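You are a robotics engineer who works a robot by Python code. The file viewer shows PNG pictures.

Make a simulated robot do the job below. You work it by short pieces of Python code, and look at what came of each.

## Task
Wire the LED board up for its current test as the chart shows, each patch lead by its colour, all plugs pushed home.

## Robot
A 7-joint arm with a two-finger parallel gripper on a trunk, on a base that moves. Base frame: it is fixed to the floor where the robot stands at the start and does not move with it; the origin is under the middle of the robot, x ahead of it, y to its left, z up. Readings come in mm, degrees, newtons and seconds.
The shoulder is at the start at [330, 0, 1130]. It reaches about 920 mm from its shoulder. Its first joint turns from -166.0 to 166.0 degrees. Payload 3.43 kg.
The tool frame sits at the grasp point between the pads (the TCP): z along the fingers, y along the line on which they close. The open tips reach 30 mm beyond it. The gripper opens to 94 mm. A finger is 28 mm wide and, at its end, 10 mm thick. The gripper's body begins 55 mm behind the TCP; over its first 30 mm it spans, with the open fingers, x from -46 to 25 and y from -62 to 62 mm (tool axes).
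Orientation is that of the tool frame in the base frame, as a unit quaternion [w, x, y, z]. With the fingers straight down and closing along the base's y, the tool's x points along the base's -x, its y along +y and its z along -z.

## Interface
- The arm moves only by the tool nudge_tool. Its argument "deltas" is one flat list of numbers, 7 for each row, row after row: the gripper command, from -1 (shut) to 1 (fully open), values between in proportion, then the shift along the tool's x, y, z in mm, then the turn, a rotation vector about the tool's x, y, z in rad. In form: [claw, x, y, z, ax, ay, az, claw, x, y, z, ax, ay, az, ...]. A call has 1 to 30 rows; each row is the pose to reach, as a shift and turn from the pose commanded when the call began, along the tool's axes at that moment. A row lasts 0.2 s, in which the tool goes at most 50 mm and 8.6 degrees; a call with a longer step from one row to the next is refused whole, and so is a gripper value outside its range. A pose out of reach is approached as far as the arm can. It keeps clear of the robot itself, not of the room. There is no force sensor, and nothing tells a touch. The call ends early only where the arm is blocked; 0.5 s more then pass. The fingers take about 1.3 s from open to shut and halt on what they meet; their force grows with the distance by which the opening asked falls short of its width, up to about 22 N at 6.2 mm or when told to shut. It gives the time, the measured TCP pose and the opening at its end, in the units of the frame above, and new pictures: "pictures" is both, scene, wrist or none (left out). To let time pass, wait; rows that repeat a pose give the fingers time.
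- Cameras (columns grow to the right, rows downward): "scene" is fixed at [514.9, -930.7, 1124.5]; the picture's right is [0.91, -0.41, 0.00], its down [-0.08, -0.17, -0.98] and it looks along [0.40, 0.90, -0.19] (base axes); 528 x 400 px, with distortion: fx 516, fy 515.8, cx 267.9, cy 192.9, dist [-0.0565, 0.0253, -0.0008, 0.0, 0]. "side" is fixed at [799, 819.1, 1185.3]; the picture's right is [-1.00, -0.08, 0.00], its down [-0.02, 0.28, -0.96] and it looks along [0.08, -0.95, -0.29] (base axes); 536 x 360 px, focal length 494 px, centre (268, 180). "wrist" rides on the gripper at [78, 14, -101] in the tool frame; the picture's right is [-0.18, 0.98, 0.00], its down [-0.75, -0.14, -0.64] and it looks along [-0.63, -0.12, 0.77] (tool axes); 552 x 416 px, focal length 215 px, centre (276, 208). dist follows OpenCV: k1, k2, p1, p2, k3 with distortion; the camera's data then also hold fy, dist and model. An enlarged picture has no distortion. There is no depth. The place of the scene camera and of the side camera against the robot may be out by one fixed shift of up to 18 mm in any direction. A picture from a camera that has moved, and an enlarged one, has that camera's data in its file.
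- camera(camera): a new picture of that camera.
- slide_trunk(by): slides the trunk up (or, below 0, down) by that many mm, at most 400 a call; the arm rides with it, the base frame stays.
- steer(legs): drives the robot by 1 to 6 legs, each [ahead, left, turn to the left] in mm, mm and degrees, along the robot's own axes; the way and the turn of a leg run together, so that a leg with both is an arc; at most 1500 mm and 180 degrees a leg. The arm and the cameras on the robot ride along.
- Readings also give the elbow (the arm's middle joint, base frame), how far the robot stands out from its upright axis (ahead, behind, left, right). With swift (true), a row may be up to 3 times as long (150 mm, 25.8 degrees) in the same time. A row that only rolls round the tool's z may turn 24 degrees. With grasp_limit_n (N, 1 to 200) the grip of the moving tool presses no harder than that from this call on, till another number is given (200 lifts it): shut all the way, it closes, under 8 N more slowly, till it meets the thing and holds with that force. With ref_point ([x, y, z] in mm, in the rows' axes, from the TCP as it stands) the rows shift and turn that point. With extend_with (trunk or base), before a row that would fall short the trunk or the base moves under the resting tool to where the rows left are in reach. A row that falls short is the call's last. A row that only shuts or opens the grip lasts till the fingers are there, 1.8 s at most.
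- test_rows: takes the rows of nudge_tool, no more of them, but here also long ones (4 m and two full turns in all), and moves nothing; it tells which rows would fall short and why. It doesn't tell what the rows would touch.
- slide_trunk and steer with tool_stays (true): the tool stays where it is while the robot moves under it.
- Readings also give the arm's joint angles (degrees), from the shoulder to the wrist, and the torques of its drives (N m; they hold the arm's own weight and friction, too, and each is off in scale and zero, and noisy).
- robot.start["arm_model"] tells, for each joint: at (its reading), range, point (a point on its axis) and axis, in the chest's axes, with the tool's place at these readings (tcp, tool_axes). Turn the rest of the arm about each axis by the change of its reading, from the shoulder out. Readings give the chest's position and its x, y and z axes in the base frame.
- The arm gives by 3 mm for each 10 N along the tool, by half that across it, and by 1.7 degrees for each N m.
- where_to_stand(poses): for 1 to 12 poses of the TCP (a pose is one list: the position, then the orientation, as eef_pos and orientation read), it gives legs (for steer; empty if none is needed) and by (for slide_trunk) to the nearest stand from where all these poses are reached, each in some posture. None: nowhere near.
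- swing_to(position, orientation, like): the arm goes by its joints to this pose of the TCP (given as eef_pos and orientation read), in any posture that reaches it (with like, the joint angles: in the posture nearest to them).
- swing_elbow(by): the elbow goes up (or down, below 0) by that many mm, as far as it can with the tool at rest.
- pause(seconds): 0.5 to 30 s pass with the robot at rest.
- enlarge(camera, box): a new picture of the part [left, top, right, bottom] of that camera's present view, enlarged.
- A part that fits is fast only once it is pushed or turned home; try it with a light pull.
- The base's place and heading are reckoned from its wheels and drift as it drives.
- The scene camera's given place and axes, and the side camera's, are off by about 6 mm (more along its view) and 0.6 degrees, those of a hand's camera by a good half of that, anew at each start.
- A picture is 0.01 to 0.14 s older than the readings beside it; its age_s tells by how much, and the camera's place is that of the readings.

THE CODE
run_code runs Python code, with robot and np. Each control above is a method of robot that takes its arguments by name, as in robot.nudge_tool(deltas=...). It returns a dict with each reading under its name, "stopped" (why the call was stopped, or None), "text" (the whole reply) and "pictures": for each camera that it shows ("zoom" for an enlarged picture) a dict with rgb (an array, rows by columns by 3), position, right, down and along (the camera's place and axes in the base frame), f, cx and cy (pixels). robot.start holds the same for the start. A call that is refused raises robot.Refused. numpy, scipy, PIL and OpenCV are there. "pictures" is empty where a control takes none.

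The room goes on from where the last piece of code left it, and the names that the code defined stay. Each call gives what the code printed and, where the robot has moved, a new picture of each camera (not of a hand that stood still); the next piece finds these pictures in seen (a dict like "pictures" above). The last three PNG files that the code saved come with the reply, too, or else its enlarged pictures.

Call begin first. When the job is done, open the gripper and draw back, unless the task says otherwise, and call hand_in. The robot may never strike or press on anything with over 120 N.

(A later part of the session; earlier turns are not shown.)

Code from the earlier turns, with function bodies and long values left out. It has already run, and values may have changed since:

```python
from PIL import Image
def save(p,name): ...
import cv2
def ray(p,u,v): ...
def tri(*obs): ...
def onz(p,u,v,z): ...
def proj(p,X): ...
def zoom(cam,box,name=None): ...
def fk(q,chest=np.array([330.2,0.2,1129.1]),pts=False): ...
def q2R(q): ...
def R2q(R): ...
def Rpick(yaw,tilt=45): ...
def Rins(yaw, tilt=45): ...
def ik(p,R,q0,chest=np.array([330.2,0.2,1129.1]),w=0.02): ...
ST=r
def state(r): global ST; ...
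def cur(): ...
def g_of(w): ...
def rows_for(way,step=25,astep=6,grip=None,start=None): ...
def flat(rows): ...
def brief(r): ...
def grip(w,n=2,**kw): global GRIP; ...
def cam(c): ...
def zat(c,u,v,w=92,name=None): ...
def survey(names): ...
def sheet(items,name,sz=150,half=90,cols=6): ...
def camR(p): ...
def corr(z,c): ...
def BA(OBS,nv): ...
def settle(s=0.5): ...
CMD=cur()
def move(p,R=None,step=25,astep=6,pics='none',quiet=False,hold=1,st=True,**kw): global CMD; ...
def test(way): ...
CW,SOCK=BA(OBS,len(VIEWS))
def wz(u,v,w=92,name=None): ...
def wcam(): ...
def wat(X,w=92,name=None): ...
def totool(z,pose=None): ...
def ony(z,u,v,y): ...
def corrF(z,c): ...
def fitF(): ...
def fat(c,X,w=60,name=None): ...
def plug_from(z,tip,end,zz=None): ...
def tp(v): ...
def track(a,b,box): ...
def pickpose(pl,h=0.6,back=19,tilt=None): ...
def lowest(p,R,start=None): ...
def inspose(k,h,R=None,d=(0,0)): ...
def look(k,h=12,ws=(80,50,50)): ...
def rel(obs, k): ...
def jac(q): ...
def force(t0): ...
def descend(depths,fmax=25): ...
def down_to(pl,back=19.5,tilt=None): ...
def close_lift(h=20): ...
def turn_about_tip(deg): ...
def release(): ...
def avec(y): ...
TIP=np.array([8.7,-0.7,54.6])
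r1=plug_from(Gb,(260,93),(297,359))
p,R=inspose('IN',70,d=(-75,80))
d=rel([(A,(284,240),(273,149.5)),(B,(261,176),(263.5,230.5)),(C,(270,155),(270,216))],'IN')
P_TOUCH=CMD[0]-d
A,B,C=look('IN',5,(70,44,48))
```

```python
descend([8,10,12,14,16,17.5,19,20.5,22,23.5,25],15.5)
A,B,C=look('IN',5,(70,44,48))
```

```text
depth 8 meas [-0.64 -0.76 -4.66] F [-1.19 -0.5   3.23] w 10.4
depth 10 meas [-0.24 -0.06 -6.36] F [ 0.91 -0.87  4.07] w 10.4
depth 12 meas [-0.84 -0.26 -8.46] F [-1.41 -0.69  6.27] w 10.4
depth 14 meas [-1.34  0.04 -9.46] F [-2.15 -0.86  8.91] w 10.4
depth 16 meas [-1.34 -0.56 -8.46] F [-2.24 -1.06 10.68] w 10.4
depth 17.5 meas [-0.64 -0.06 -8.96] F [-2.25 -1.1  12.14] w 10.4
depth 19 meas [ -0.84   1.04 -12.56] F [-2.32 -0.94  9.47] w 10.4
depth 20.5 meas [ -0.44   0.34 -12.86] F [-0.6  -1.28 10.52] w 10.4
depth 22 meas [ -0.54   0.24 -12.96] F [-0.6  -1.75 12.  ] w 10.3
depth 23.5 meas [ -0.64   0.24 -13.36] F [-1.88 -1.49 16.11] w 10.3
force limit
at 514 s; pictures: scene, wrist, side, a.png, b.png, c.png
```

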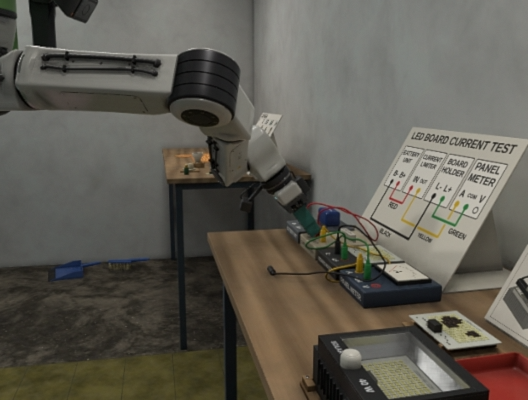

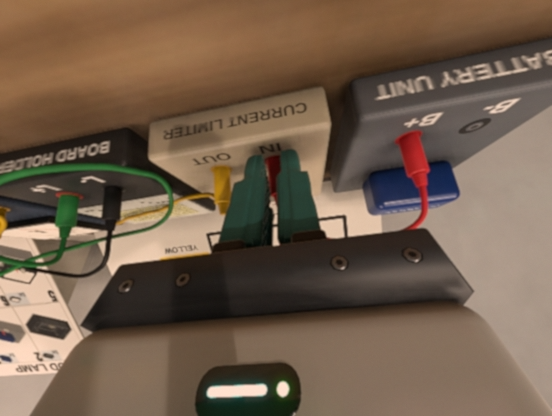

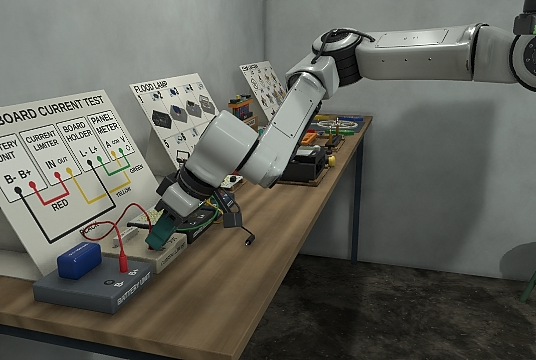

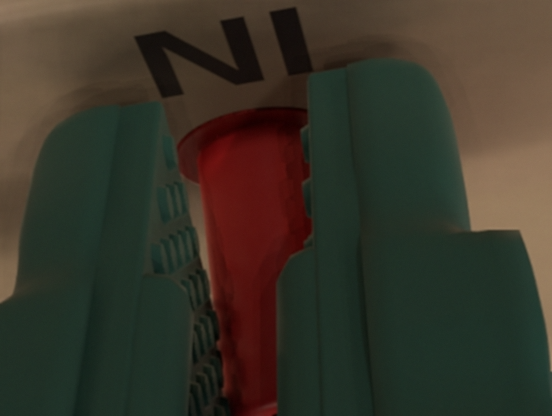

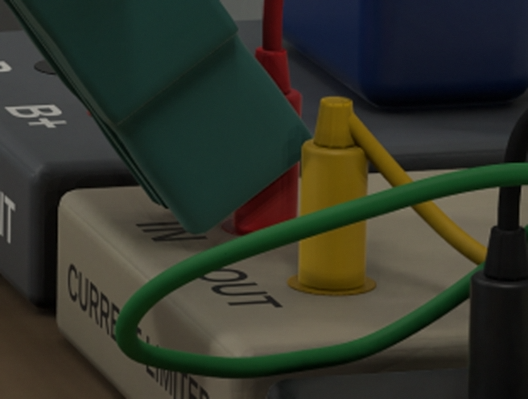

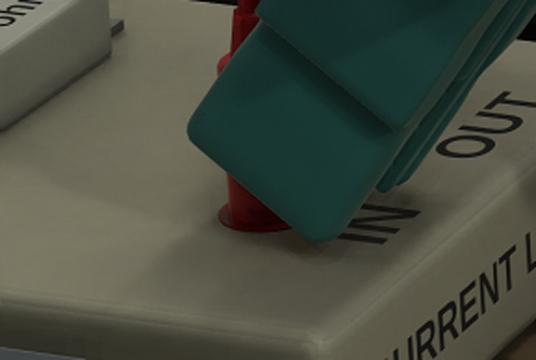

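```python
descend([17,15.3])
release()
B=fat('side',SOCK['IN']+[0,-15,14],60,'b.png')
move([950,-20,990],Rins(-12,10))
move([915,-70,970],Rpick(85,0))
move([910,-80,905],Rpick(85,20))
Gb=wat([915,-75,806],130,'a.png')
D=fat('side',[915,-75,810],60,'c.png')
```

```text
depth 17 meas [ -0.44   0.14 -13.16] F [-1.03 -0.07  3.58] w 10.3
depth 15.3 meas [ -0.44   0.14 -13.06] F [-0.45  0.05  1.33] w 10.3
t 518.2 pos [1053.4, 40.9, 865.5] w 22.5 q [36.3, 90.5, -117.8, 104.6, 43.6, -63.8, 100.3] stop None
t 521.8 cmd [1019.88   48.22  947.31] err [-0.18  0.18  2.49] [ 0.03  0.1  -0.28] w 22.5 q [39.8, 99.8, -110.9, 116.4, 52.0, -69.7, 101.4]
t 523.7 cmd [950. -20. 990.] err [-1.  -0.2  3.1] [-0.09 -0.03 -0.22] w 22.5 q [51.3, 107.6, -99.0, 118.1, 91.6, -72.1, 78.8]
t 527.5 cmd [915. -70. 970.] err [-0.8 -1.   2. ] [-0.08 -0.08 -0.11] w 22.5 q [56.7, 108.5, -101.0, 117.1, 102.0, -72.2, 151.8]
t 529.4 cmd [910. -80. 905.] err [-0.8  1.2  1.6] [-0.18 -0.01 -0.03] w 22.5 q [65.4, 94.8, -101.4, 114.9, 102.6, -61.9, 139.4]
at 529 s; pictures: scene, wrist, side, b.png, a.png, c.png
```

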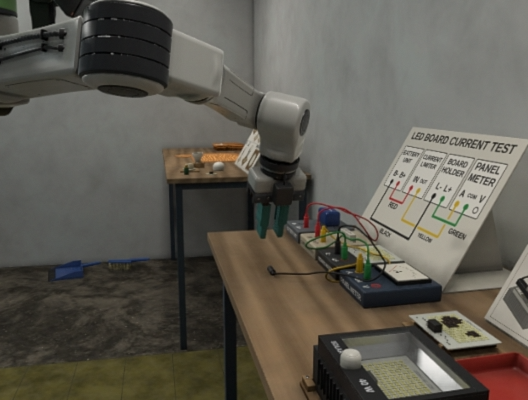

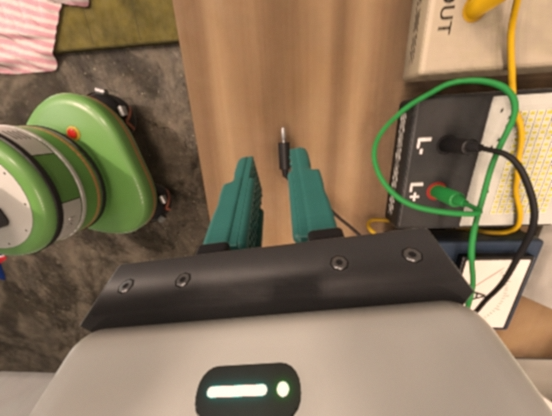

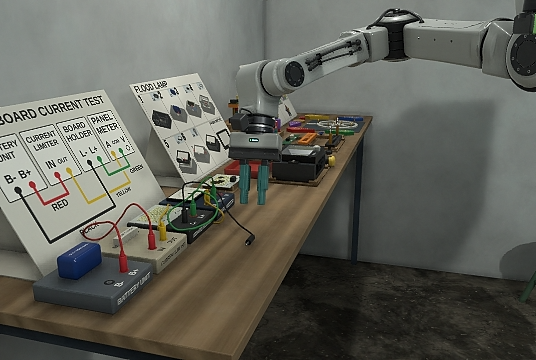

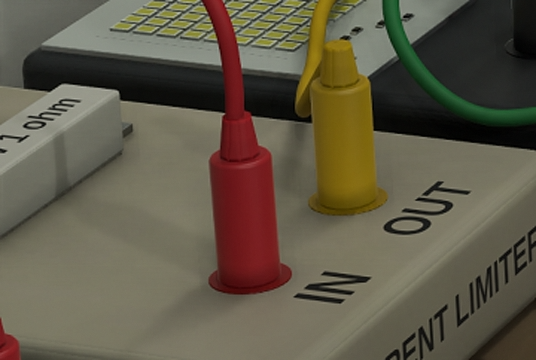

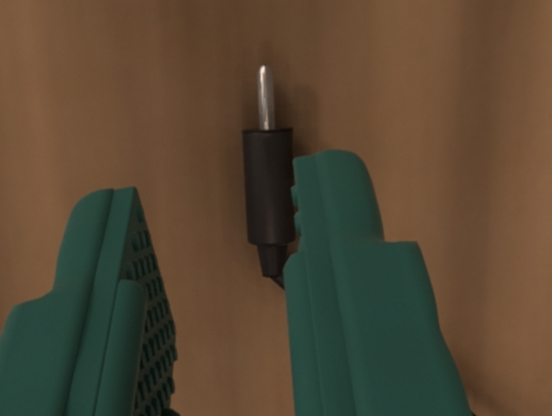

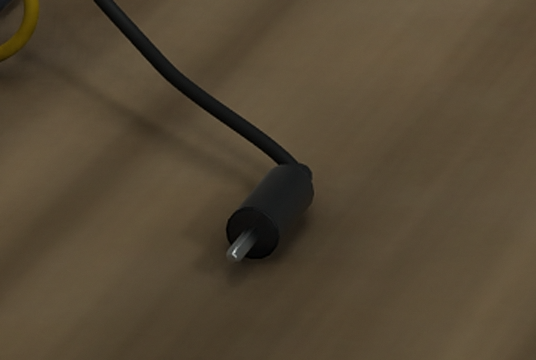

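```python
k1=plug_from(Gb,(264,65),(273,275))
grip(26)
def down_to(pl,back=19,tilt=None):
    p,R=pickpose(pl,h=0,back=back,tilt=tilt);p=p+[0.7,0,0]
    move(p+[0,0,12],R,step=12,quiet=True);move(p+[0,0,2],R,step=4,quiet=True);t0=np.array(ST['joint torques'])
    for h in (0,-1,-2,-3,-4):
        move(p+[0,0,h],R,quiet=True);F=force(t0);print(h,cur()[0]-p,F)
        if F[2]>1.3: break
    move(p+[0,0,h+min(F[2]/2.3,1.5)+0.4],R)
p,R=pickpose(k1);test([(p+[0,0,60],R),(p,R)])
move(p+[0,0,60],R);move(p+[0,0,25],R,step=12)
Gb=wat(k1[0]-avec(k1[1])*5,110,'a.png');print(ST['elbow'])
```

```text
tip [920.1  -43.84 806.  ] end [910.4  -90.18 806.  ] L 47.3 yaw 78.2 front [917.3  -57.22 806.  ]
t 529.9 pos [909.4, -78.8, 906.2] w 26.4 q [65.4, 94.8, -101.4, 114.8, 102.6, -61.9, 139.4] stop None
every row is in reach
t 532.0 cmd [910.01 -92.01 890.28] err [-2.11  0.41  1.52] [-0.01  0.02 -0.34] w 26.4 q [77.5, 73.9, -92.8, 105.7, 120.2, -59.0, 117.6]
t 533.5 cmd [910.01 -92.01 855.28] err [0.09 1.51 1.52] [-0.01  0.02 -0.34] w 26.4 q [77.0, 71.9, -95.4, 103.3, 119.2, -58.1, 114.5]
[544.2, -336.1, 1041.0]
at 534 s; pictures: scene, wrist, side, a.png
```

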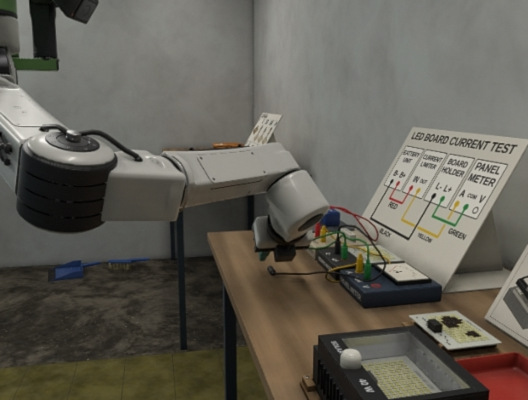

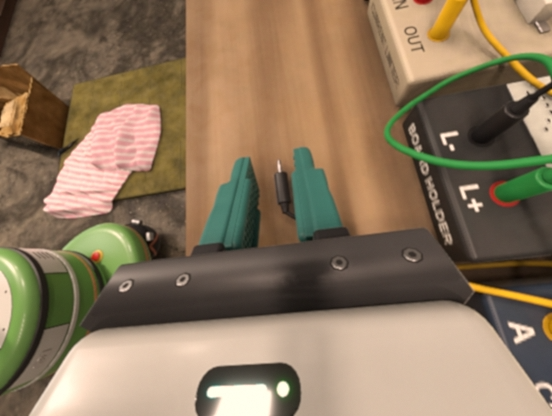

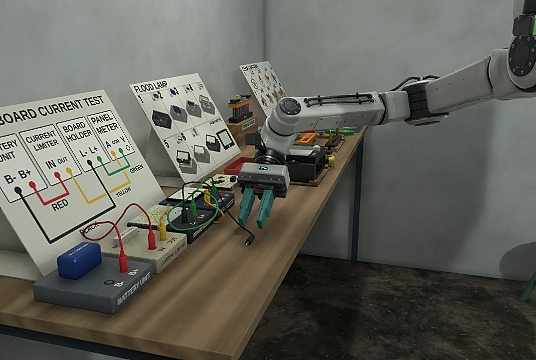

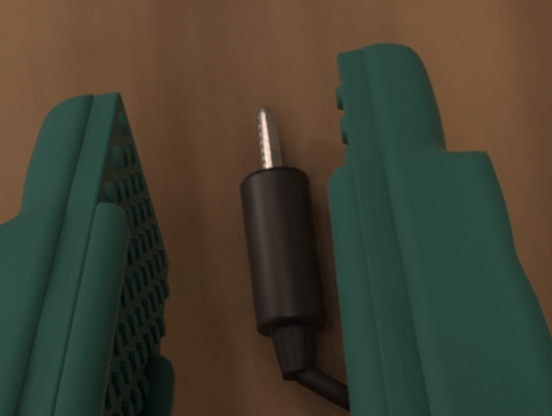

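```python
k1=plug_from(Gb,(264,107),(298,373))
down_to(k1,back=19.3)
Gb=wat(tp([0,0,45]),110,'a.png')
close_lift(20)
Hb=wat(tp([0,0,45]),110,'b.png');D=fat('side',[980,-130,840],130,'c.png')
```

```text
tip [920.25 -43.89 806.  ] end [910.46 -89.99 806.  ] L 47.1 yaw 78.0 front [917.43 -57.16 806.  ]
0 [-1.59  0.52  2.22] [ 0.02 -0.07 -0.04]
-1 [-0.39 -0.18  0.92] [0.03 0.12 0.05]
-2 [-1.19  1.02 -0.58] [ 0.03 -0.09  0.04]
-3 [-1.09  1.02 -0.98] [-0.02 -0.12  0.14]
-4 [-0.19  0.52 -2.18] [-0.39 -0.28  3.01]
t 542.8 cmd [910.69 -92.22 827.38] err [-0.69 -1.58  2.42] [-0.13 -0.08 -0.14] w 26.4 q [76.5, 69.3, -96.7, 100.8, 117.7, -58.1, 112.1]
t 543.9 pos [910.2, -93.8, 829.4] w 10.6 q [76.5, 69.3, -96.7, 100.7, 117.7, -58.1, 112.1] stop None
t 545.9 cmd [910.69 -92.22 847.38] err [-1.29  0.72  2.62] [-0.13 -0.08 -0.14] w 10.6 q [76.8, 71.2, -95.9, 102.4, 118.9, -58.0, 113.7]
at 546 s; pictures: scene, wrist, side, a.png, b.png, c.png
```

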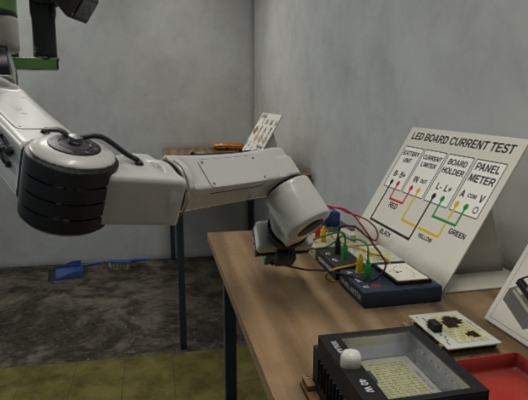

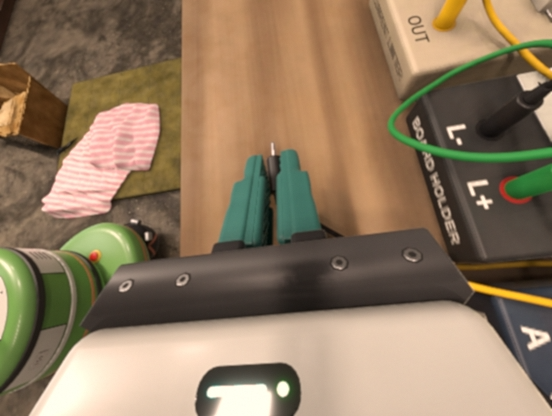

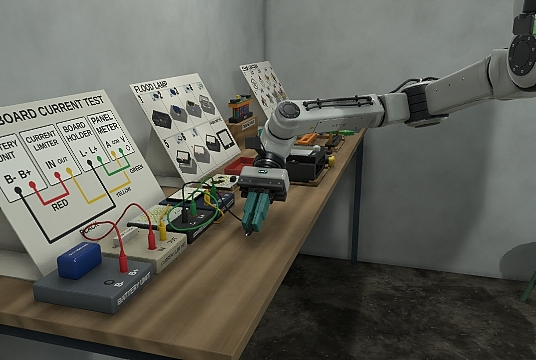

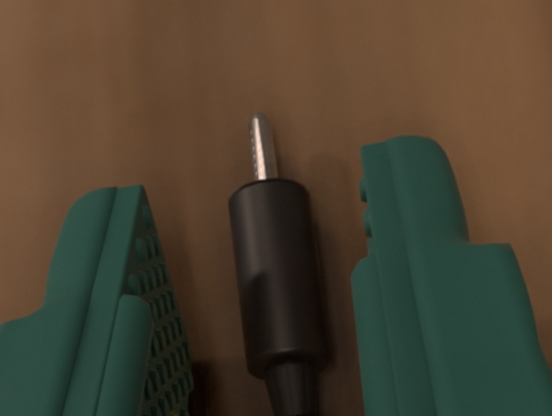

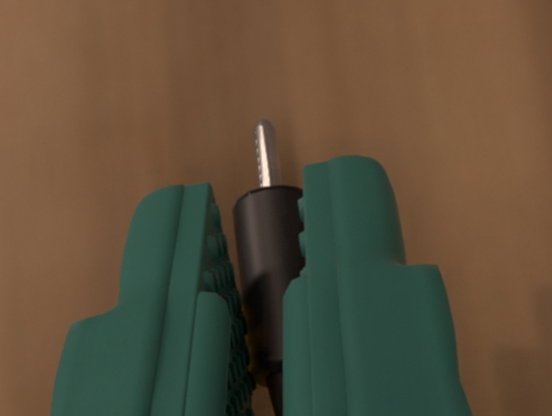

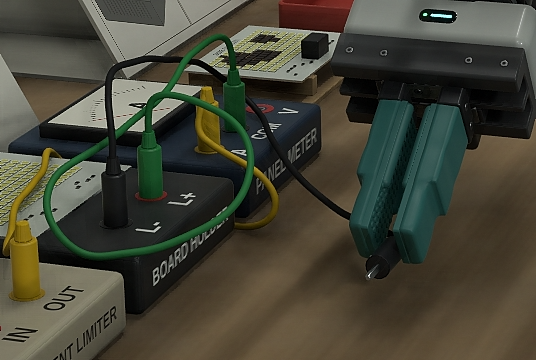

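```python
TIP=np.array([8.9,-0.7,55.3])
move(CMD[0]+[10,-50,65],step=15)
p,R=inspose('COM',90,d=(-75,10));print(p,lowest(p,R));test([(p,R)])
move(p,R,astep=5)
move(*inspose('COM',150,d=(-10,-25)),step=12)
move(*inspose('COM',200,d=(35,-10)),step=12)
S=fat('scene',[1040,-170,930],220,'b.png');D=fat('side',[1040,-170,930],190,'c.png')
```

```text
t 548.0 cmd [ 920.69 -142.22  912.38] err [-0.69  0.72  2.02] [-0.13 -0.08 -0.14] w 10.6 q [77.4, 75.8, -88.7, 98.0, 125.2, -66.3, 112.5]
[ 918.82 -222.36  970.31] [1008.31  995.69  991.11  906.25  964.41  964.41  923.45  923.45  906.64  883.71  888.62]
every row is in reach
t 553.8 cmd [ 918.82 -222.36  970.31] err [-1.82  0.16  2.89] [ 0.04 -0.12 -0.38] w 10.6 q [84.0, 96.4, -102.0, 129.5, 53.5, -60.7, 70.3]
t 556.4 cmd [ 983.82 -257.36 1030.31] err [-1.62  0.36  2.39] [ 0.04 -0.12 -0.38] w 10.6 q [77.8, 101.8, -95.8, 114.8, 68.3, -58.5, 59.2]
t 558.8 cmd [1028.82 -242.36 1080.31] err [-2.42  0.56  2.29] [ 0.04 -0.12 -0.38] w 10.6 q [70.5, 105.2, -92.4, 106.0, 75.5, -61.0, 55.6]
at 559 s; pictures: scene, wrist, side, b.png, c.png
```

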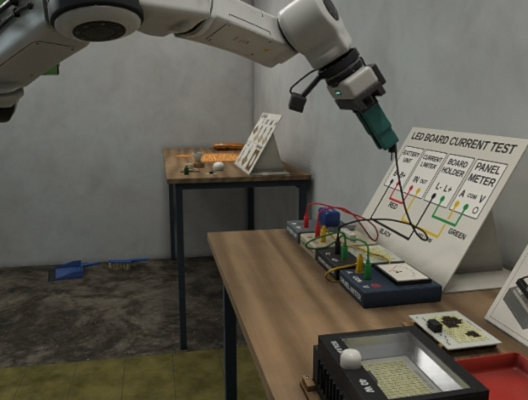

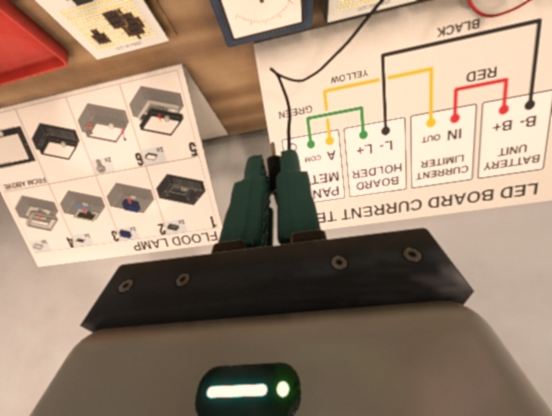

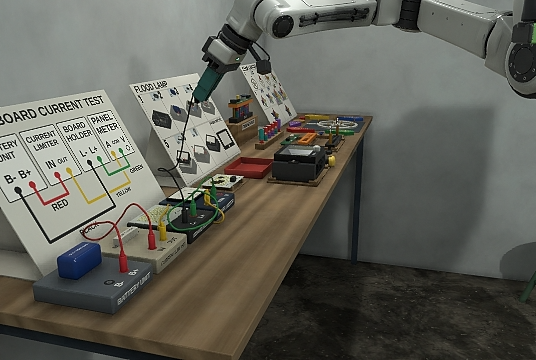

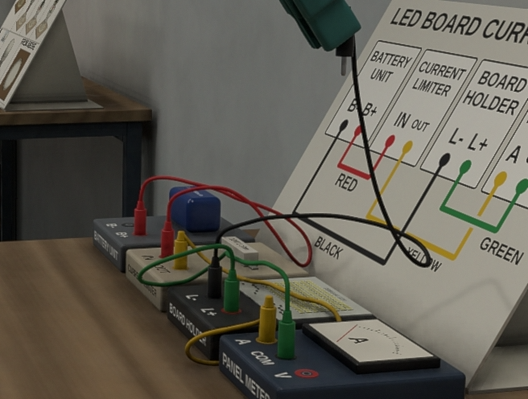

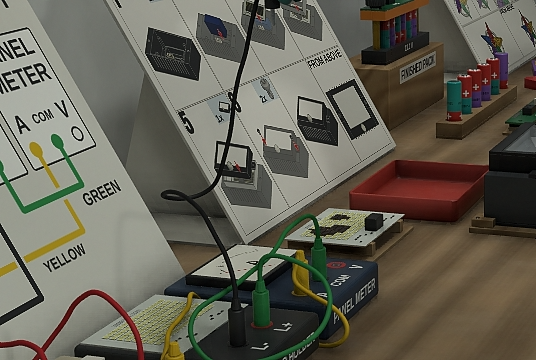

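```python
move(*inspose('L-',230,d=(0,0)),step=15)
move(*inspose('IN',180,d=(-20,10)),step=15)
move(*inspose('B-',100,d=(-15,-5)),step=12)
S=fat('scene',[1070,20,900],170,'b.png');D=fat('side',[1080,60,880],220,'c.png')
```

```text
t 562.2 cmd [1025.07  -86.15 1110.6 ] err [-0.27  0.45  1.4 ] [-0.06 -0.11 -0.06] w 10.6 q [58.6, 107.8, -87.9, 114.4, 73.4, -72.6, 74.1]
t 565.2 cmd [1032.25   51.02 1060.62] err [-1.75  0.48  2.18] [-0.06 -0.11 -0.06] w 10.6 q [41.3, 105.6, -94.7, 114.4, 66.7, -77.4, 90.6]
t 568.5 cmd [1064.99  163.02  980.01] err [ 0.91 -0.32  1.99] [-0.06 -0.11 -0.06] w 10.6 q [22.7, 98.6, -103.5, 100.8, 59.9, -76.9, 97.2]
at 569 s; pictures: scene, wrist, side, b.png, c.png
```

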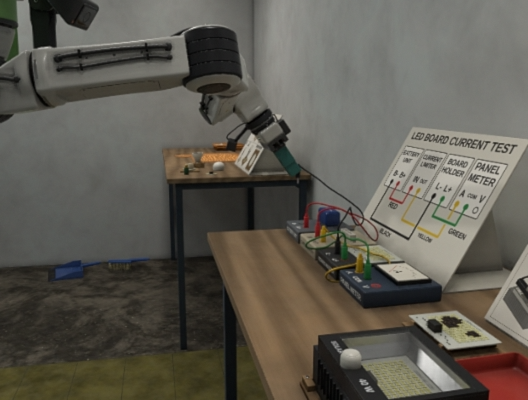

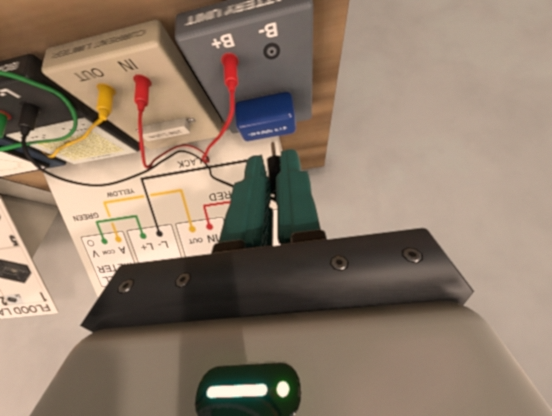

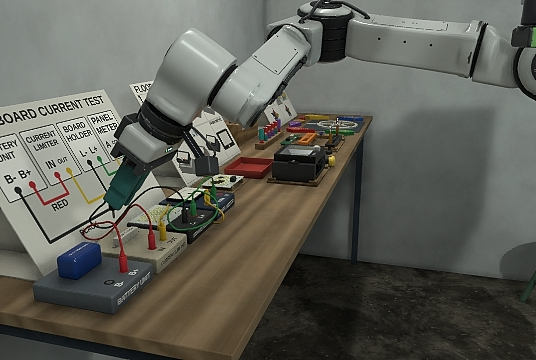

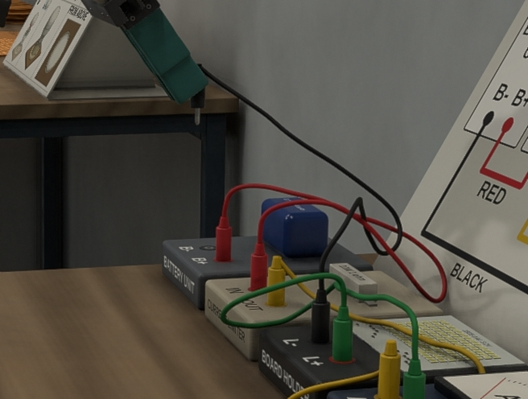

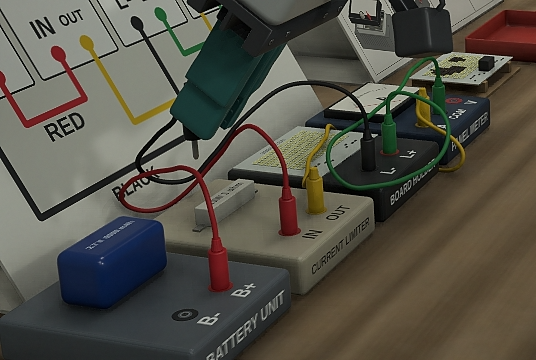

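```python
move(*inspose('B-',30,d=(-3,2)),step=10)
move(*inspose('B-',8,d=(0.3,0)),step=6)
A,B,C=look('B-',6,(70,44,52))
for z in (A,B,C): print(proj(z,SOCK['B-']),proj(z,tp(TIP)))
```

```text
t 571.1 cmd [1076.99  170.02  910.01] err [ 0.01 -0.22  1.49] [-0.06 -0.11 -0.06] w 10.6 q [20.2, 91.6, -108.4, 95.5, 53.0, -73.3, 98.5]
t 572.9 cmd [1080.29  168.02  888.01] err [ 0.71 -0.92  1.99] [-0.06 -0.11 -0.06] w 10.6 q [19.7, 89.3, -110.2, 93.5, 50.7, -71.5, 98.9]
[269.63 153.33] [274.75 253.98]
[263.13 228.13] [270.57 181.21]
[271.66 216.16] [260.55 151.87]
at 573 s; pictures: scene, wrist, side, a.png, b.png, c.png
```

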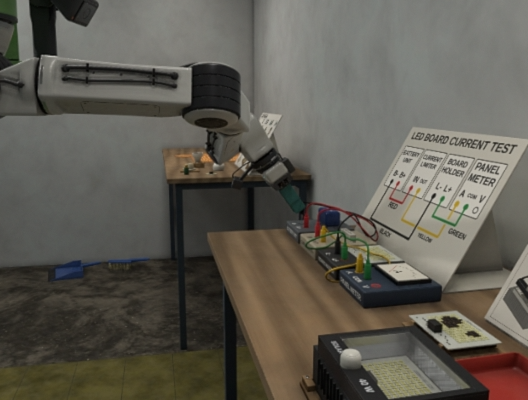

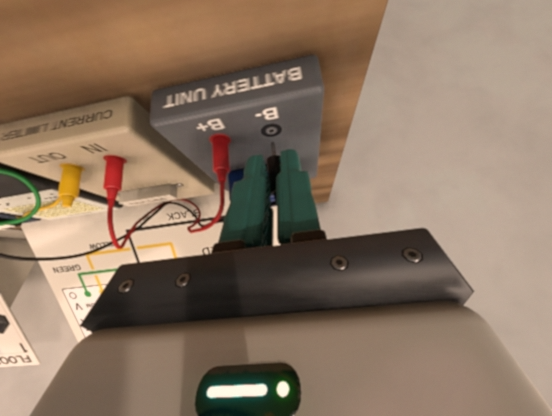

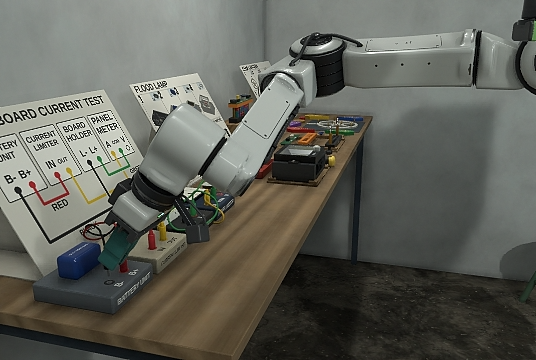

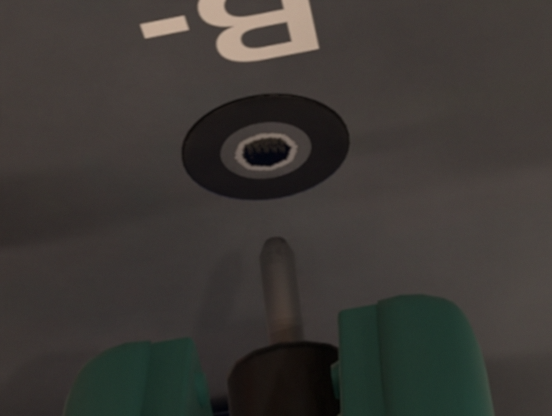

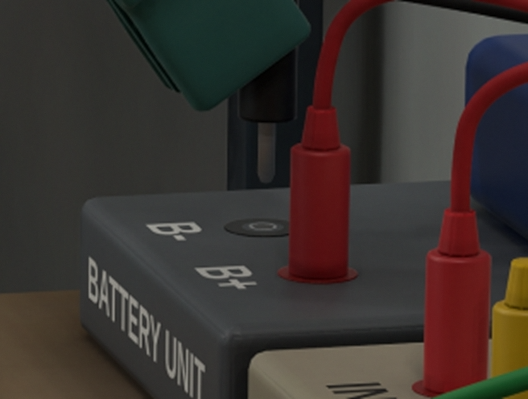

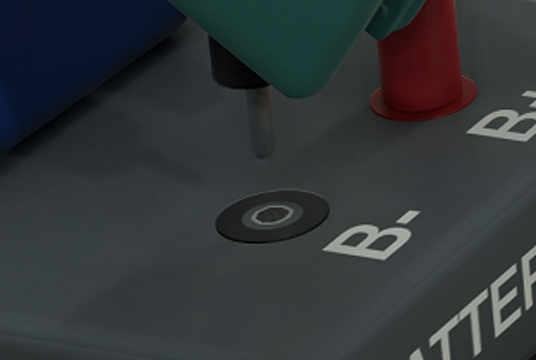

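```python
d=rel([(A,(275,237),(266,151.5)),(B,(266,183),(261.5,227)),(C,(264,160),(272,215))],'B-')
P_TOUCH=CMD[0]-d
move(P_TOUCH+[0,0,2],step=3);T0=np.array(ST['joint torques'])
descend([0,2,4,6],6)
A,B,C=look('B-',5,(70,44,52))
```

```text
tip-socket [ 0.56 -0.23  9.05] [0.08, 0.27, 0.19]
t 574.4 cmd [1079.74  168.25  880.96] err [0.66 0.35 2.64] [-0.06 -0.11 -0.06] w 10.6 q [19.5, 88.5, -110.5, 93.1, 50.0, -71.3, 99.1]
depth 0 meas [-1.24  1.05  2.14] F [0.13 0.1  0.02] w 10.6
depth 2 meas [0.76 1.15 0.64] F [ 0.2   0.04 -0.15] w 10.6
depth 4 meas [ 0.96  0.55 -1.36] F [-0.64 -0.98  1.52] w 10.6
depth 6 meas [-0.64  0.65 -1.66] F [-0.87 -0.88  3.29] w 10.6
at 579 s; pictures: scene, wrist, side, a.png, b.png, c.png
```

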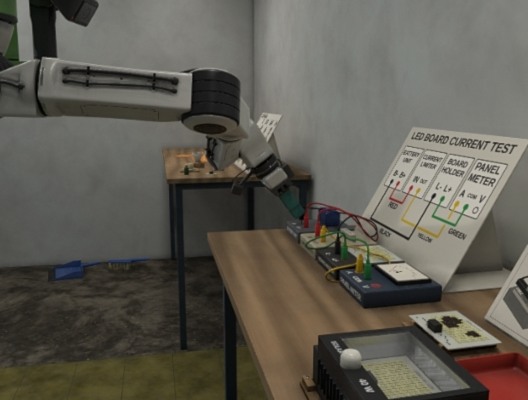

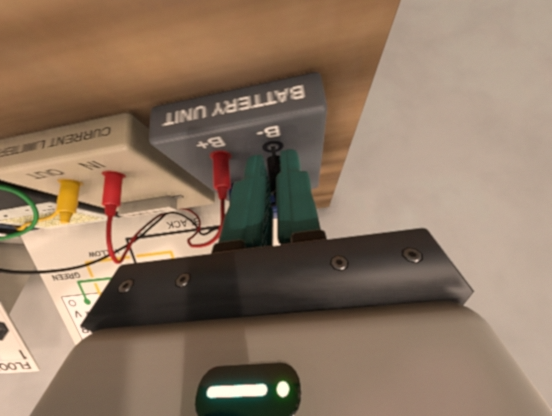

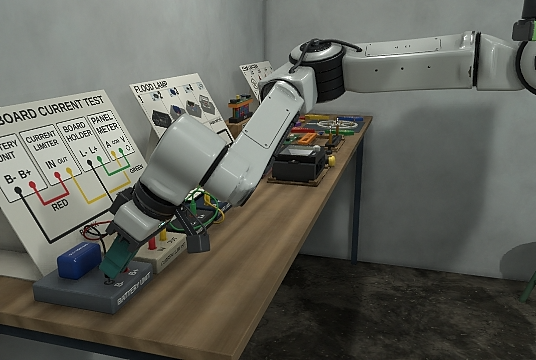

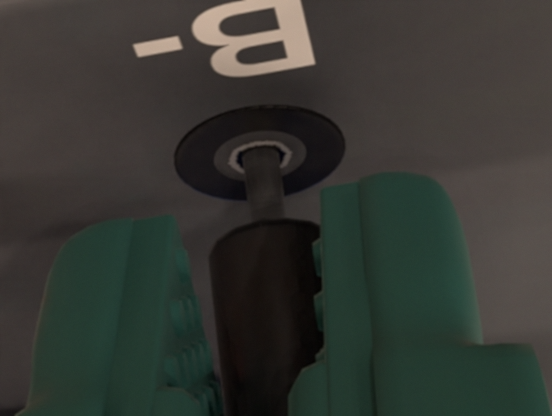

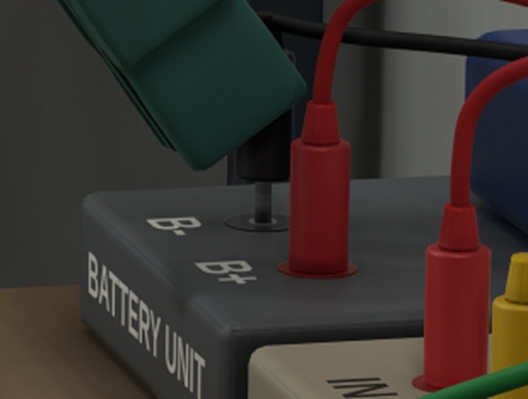

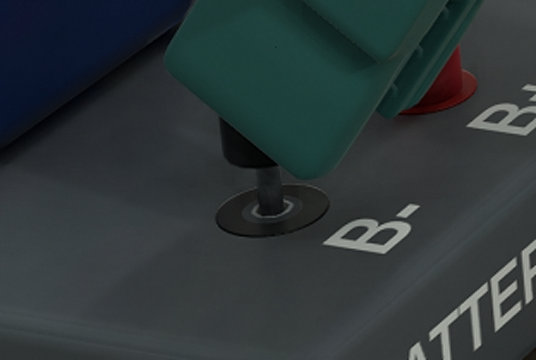

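```python
descend([8,10,12,14,16,17.5,19,20.5,22,23.5,25],15.5)
A,B,C=look('B-',5,(70,44,52))
```

```text
depth 8 meas [-0.44 -0.55 -5.26] F [-0.94 -0.7   3.03] w 10.6
depth 10 meas [-0.64  0.95 -6.26] F [-1.02 -0.77  3.82] w 10.6
depth 12 meas [ 0.36  0.15 -6.56] F [-1.48 -0.92  6.19] w 10.6
depth 14 meas [-1.04  1.05 -7.76] F [-1.99 -1.15  8.23] w 10.6
depth 16 meas [-0.04 -0.05 -8.26] F [-2.39 -1.26 10.52] w 10.6
depth 17.5 meas [ -0.14  -0.35 -10.16] F [-1.93 -1.32  9.51] w 10.6
depth 19 meas [ -0.54  -0.75 -10.96] F [-0.18 -1.56  8.9 ] w 10.6
depth 20.5 meas [ -0.14   0.25 -12.56] F [-0.6  -1.67  9.92] w 10.6
depth 22 meas [ -0.24   0.25 -12.56] F [-1.15 -1.85 11.67] w 10.6
depth 23.5 meas [ -0.34   0.35 -12.66] F [-2.14 -2.32 15.35] w 10.6
depth 25 meas [ -0.34   0.35 -12.76] F [-2.42 -2.47 17.11] w 10.6
force limit
at 591 s; pictures: scene, wrist, side, a.png, b.png, c.png
```

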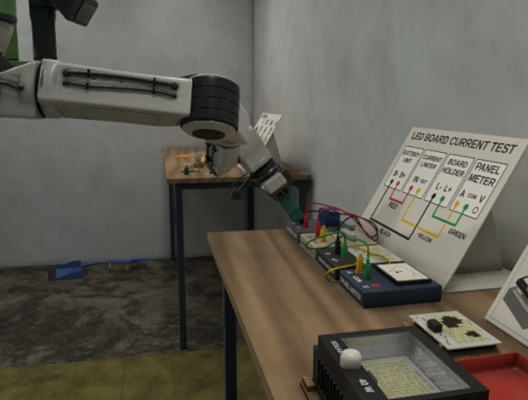

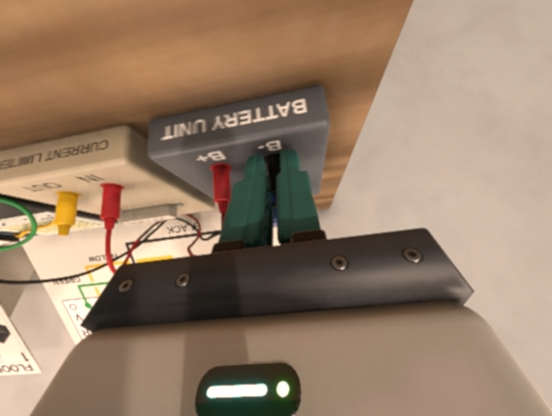

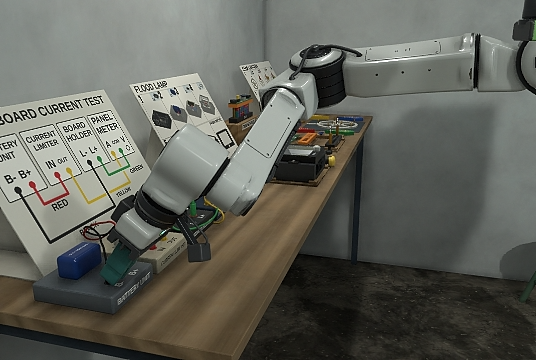

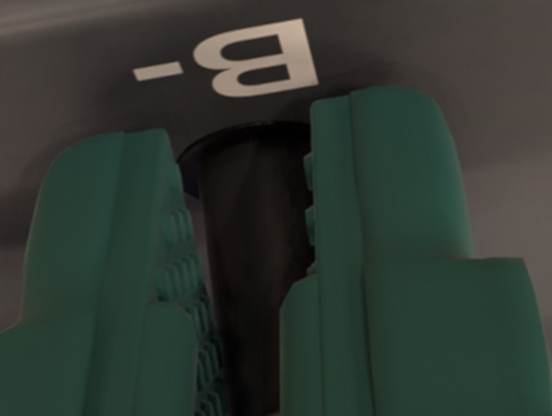

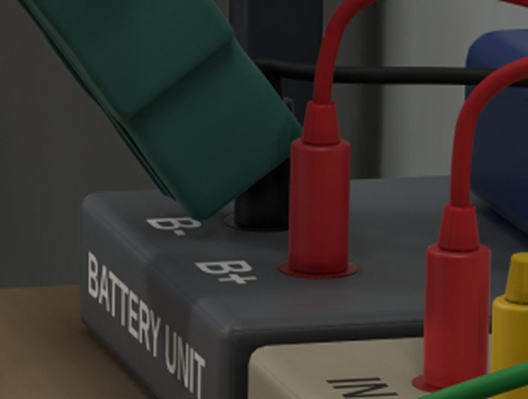

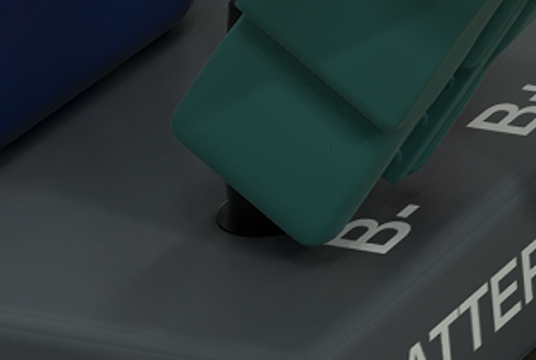

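```python
descend([17,15.3])
release()
move([930,100,1020],Rins(-12,25))
def inspect(name):
    ims=[]
    for c in ('side','scene'):
        row=[]
        for k in ['B-','B+','IN','OUT','L-','L+','A','COM']:
            z=fat(c,SOCK[k]+[0,0,16],50);X=SOCK[k]
            o=proj(z,X+[0,0,16]);s=abs(proj(z,X+[0,0,17])[1]-o[1])
            w,h=int(s*24),int(s*50)
            im=cv2.getRectSubPix(z['rgb'],(w,h),(float(o[0]),float(o[1])));im=cv2.resize(im,(144,300),interpolation=cv2.INTER_CUBIC)
            im=(255*(im/255.)**0.7).astype(np.uint8)
            for hh in (0,26,34):
                u,v=proj(z,X+[0,0,hh]);y=int(round((v-o[1])*300/h+149.5));cv2.line(im,(0,y),(14,y),(0,255,255),1);cv2.line(im,(130,y),(143,y),(0,255,255),1)
            cv2.putText(im,k,(2,14),0,0.5,(255,255,255),1);row.append(im)
        ims.append(np.hstack(row))
    Image.fromarray(np.vstack(ims)).save(name)
inspect('a.png')
S=fat('scene',[1070,-50,850],130,'b.png');D=fat('side',[1070,20,850],220,'c.png')
```

```text
depth 17 meas [  0.06   0.15 -12.46] F [ 1.2  -1.1   3.15] w 10.6
depth 15.3 meas [ -0.04   0.15 -12.46] F [ 2.6  -1.28  1.25] w 10.6
t 594.3 pos [1079.1, 168.8, 866.2] w 22.3 q [19.2, 87.2, -111.7, 92.1, 48.8, -70.3, 99.7] stop None
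t 598.1 cmd [1046.08  175.41  947.81] err [0.72 1.09 3.39] [ 0.07  0.13 -0.02] w 22.3 q [22.0, 95.5, -105.5, 103.4, 56.1, -78.0, 101.4]
t 600.6 cmd [ 930.  100. 1020.] err [-0.   0.4  1.8] [-0.05 -0.08 -0.  ] w 22.3 q [40.1, 103.2, -91.6, 127.9, 74.7, -85.3, 101.9]
at 601 s; pictures: scene, wrist, side, a.png, b.png, c.png
```

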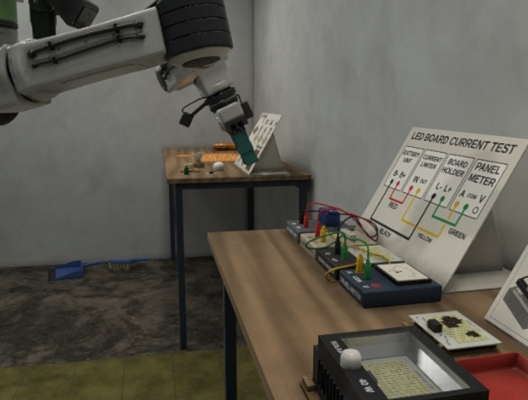

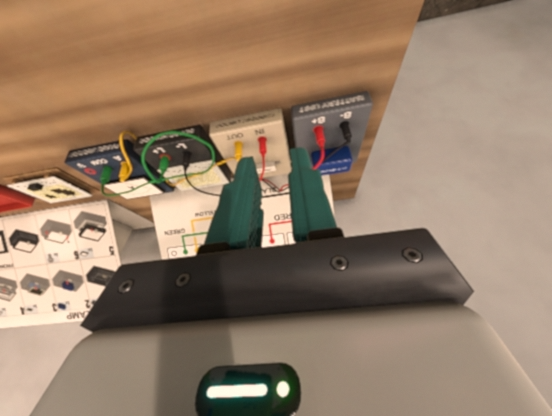

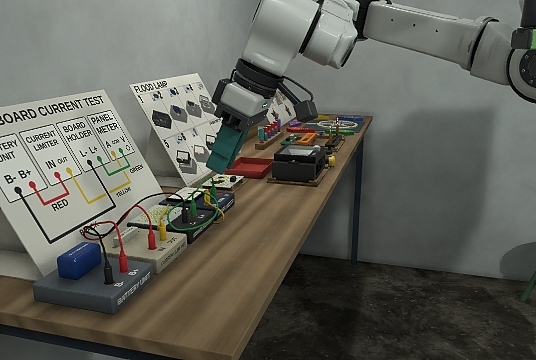

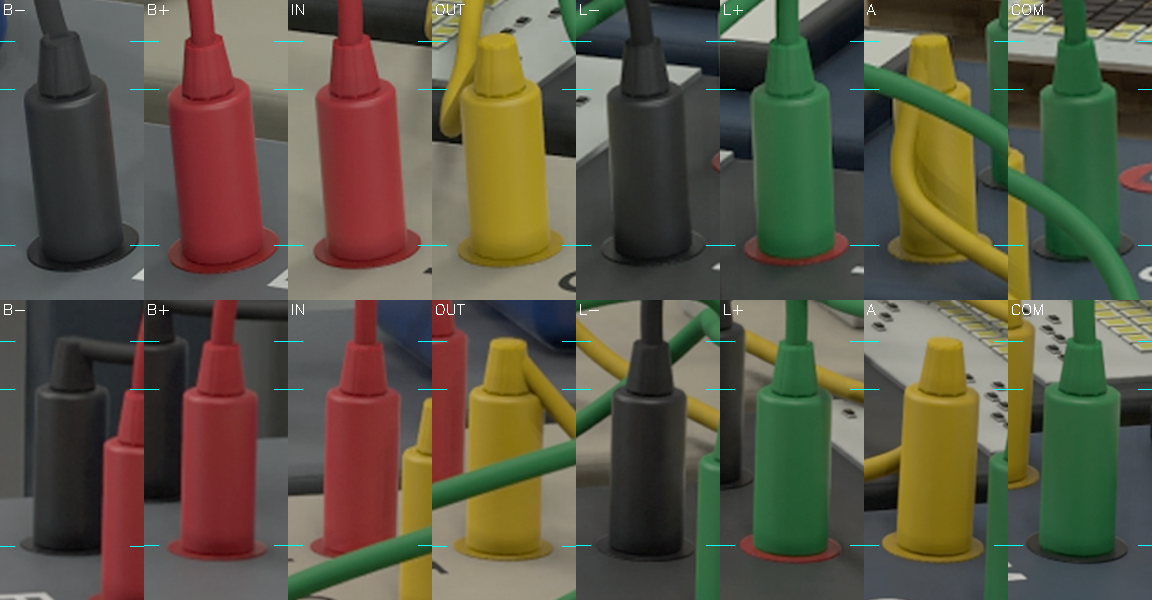

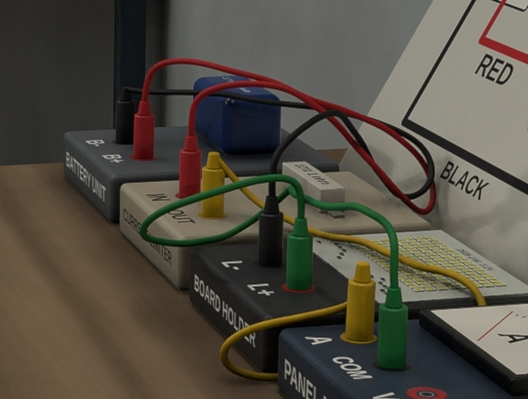

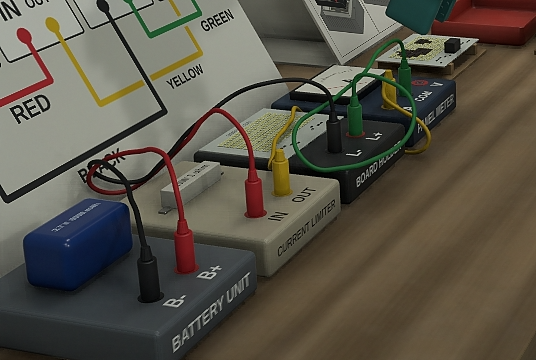

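```python
move([950,-130,1020],Rins(-12,25))
Wm=wat([1075,-250,838],100)
Wc=wz(276,110,420)
Image.fromarray(np.hstack([Wm['rgb'][::-1,::-1],Wc['rgb'][::-1,::-1]])).save('b.png')
move([760,-200,1100],Rins(-6,0),step=30)
grip(94,n=3)
move([660,-300,1110],Rins(0,0),step=30)
settle(5)
inspect('a.png')
ims=[]
for c in ('scene','side'):
    a=robot.start['pictures'][c]['rgb'].astype(int);b=cam(c)['rgb'].astype(int)
    dd=np.clip(np.abs(cv2.GaussianBlur(a.astype(np.float32),(3,3),0)-cv2.GaussianBlur(b.astype(np.float32),(3,3),0))*4,0,255).astype(np.uint8)
    ims.append(np.pad(dd,((0,400-dd.shape[0]),(0,0),(0,0))))
Image.fromarray(np.hstack(ims)).save('c.png')
```

```text
t 603.6 cmd [ 950. -130. 1020.] err [-1.7 -1.   3.8] [-0.04  0.03 -0.  ] w 22.3 q [69.0, 100.6, -90.9, 124.9, 74.3, -74.4, 72.0]
t 606.0 cmd [ 760. -200. 1100.] err [-1.3  1.2  2.7] [ 0.23 -0.01 -0.19] w 22.3 q [92.3, 108.6, -69.7, 131.2, 117.5, -92.1, 48.9]
t 607.8 pos [758.3, -198.7, 1102.4] w 93.9 q [92.3, 108.6, -69.7, 131.3, 117.4, -92.1, 48.9] stop None
t 609.8 cmd [ 660. -300. 1110.] err [-1.4  2.1  4.2] [ 0.11 -0.11 -0.34] w 93.9 q [112.1, 102.0, -63.8, 131.9, 116.9, -100.3, 25.4]
at 615 s; pictures: scene, wrist, side, b.png, a.png, c.png
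```

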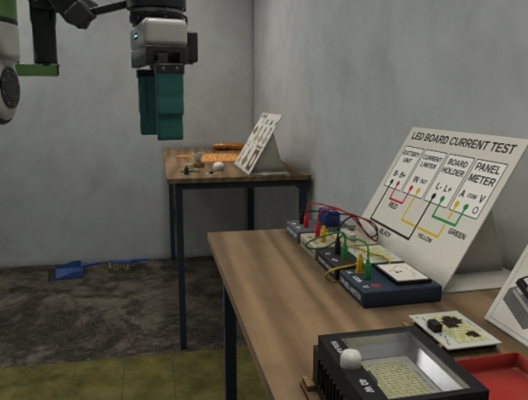

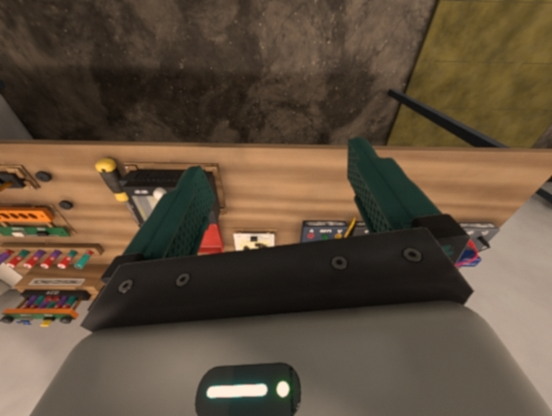

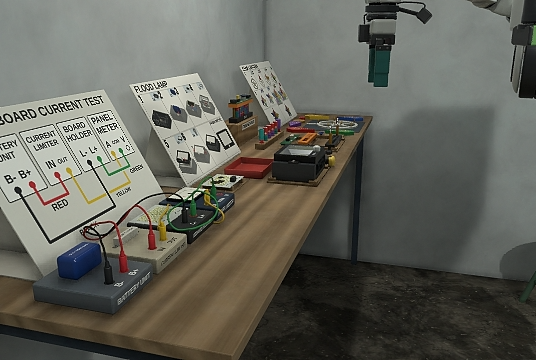

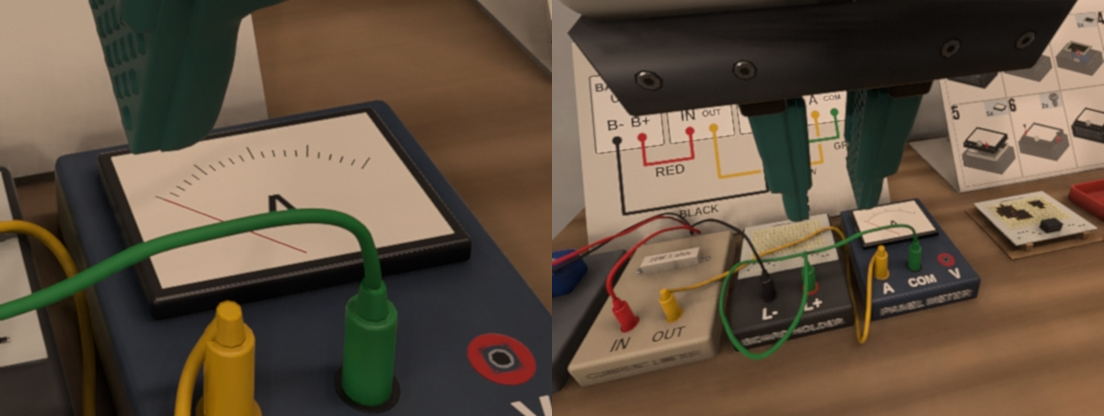

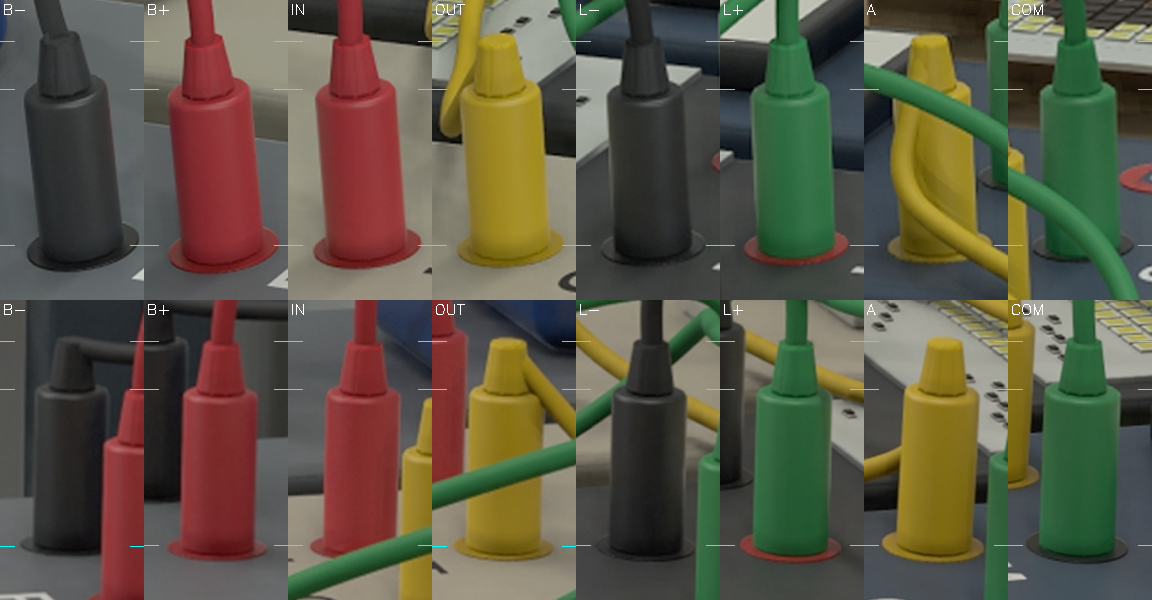

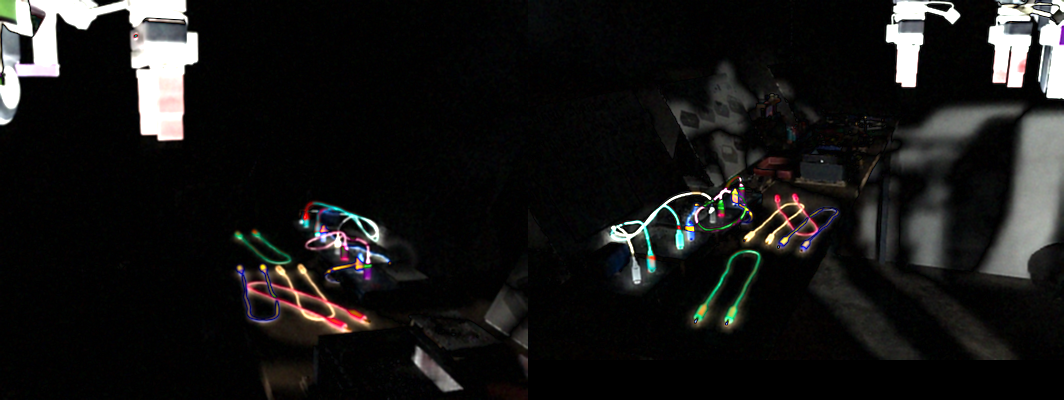

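Request:
hand_in()

```text
Handed in.
```

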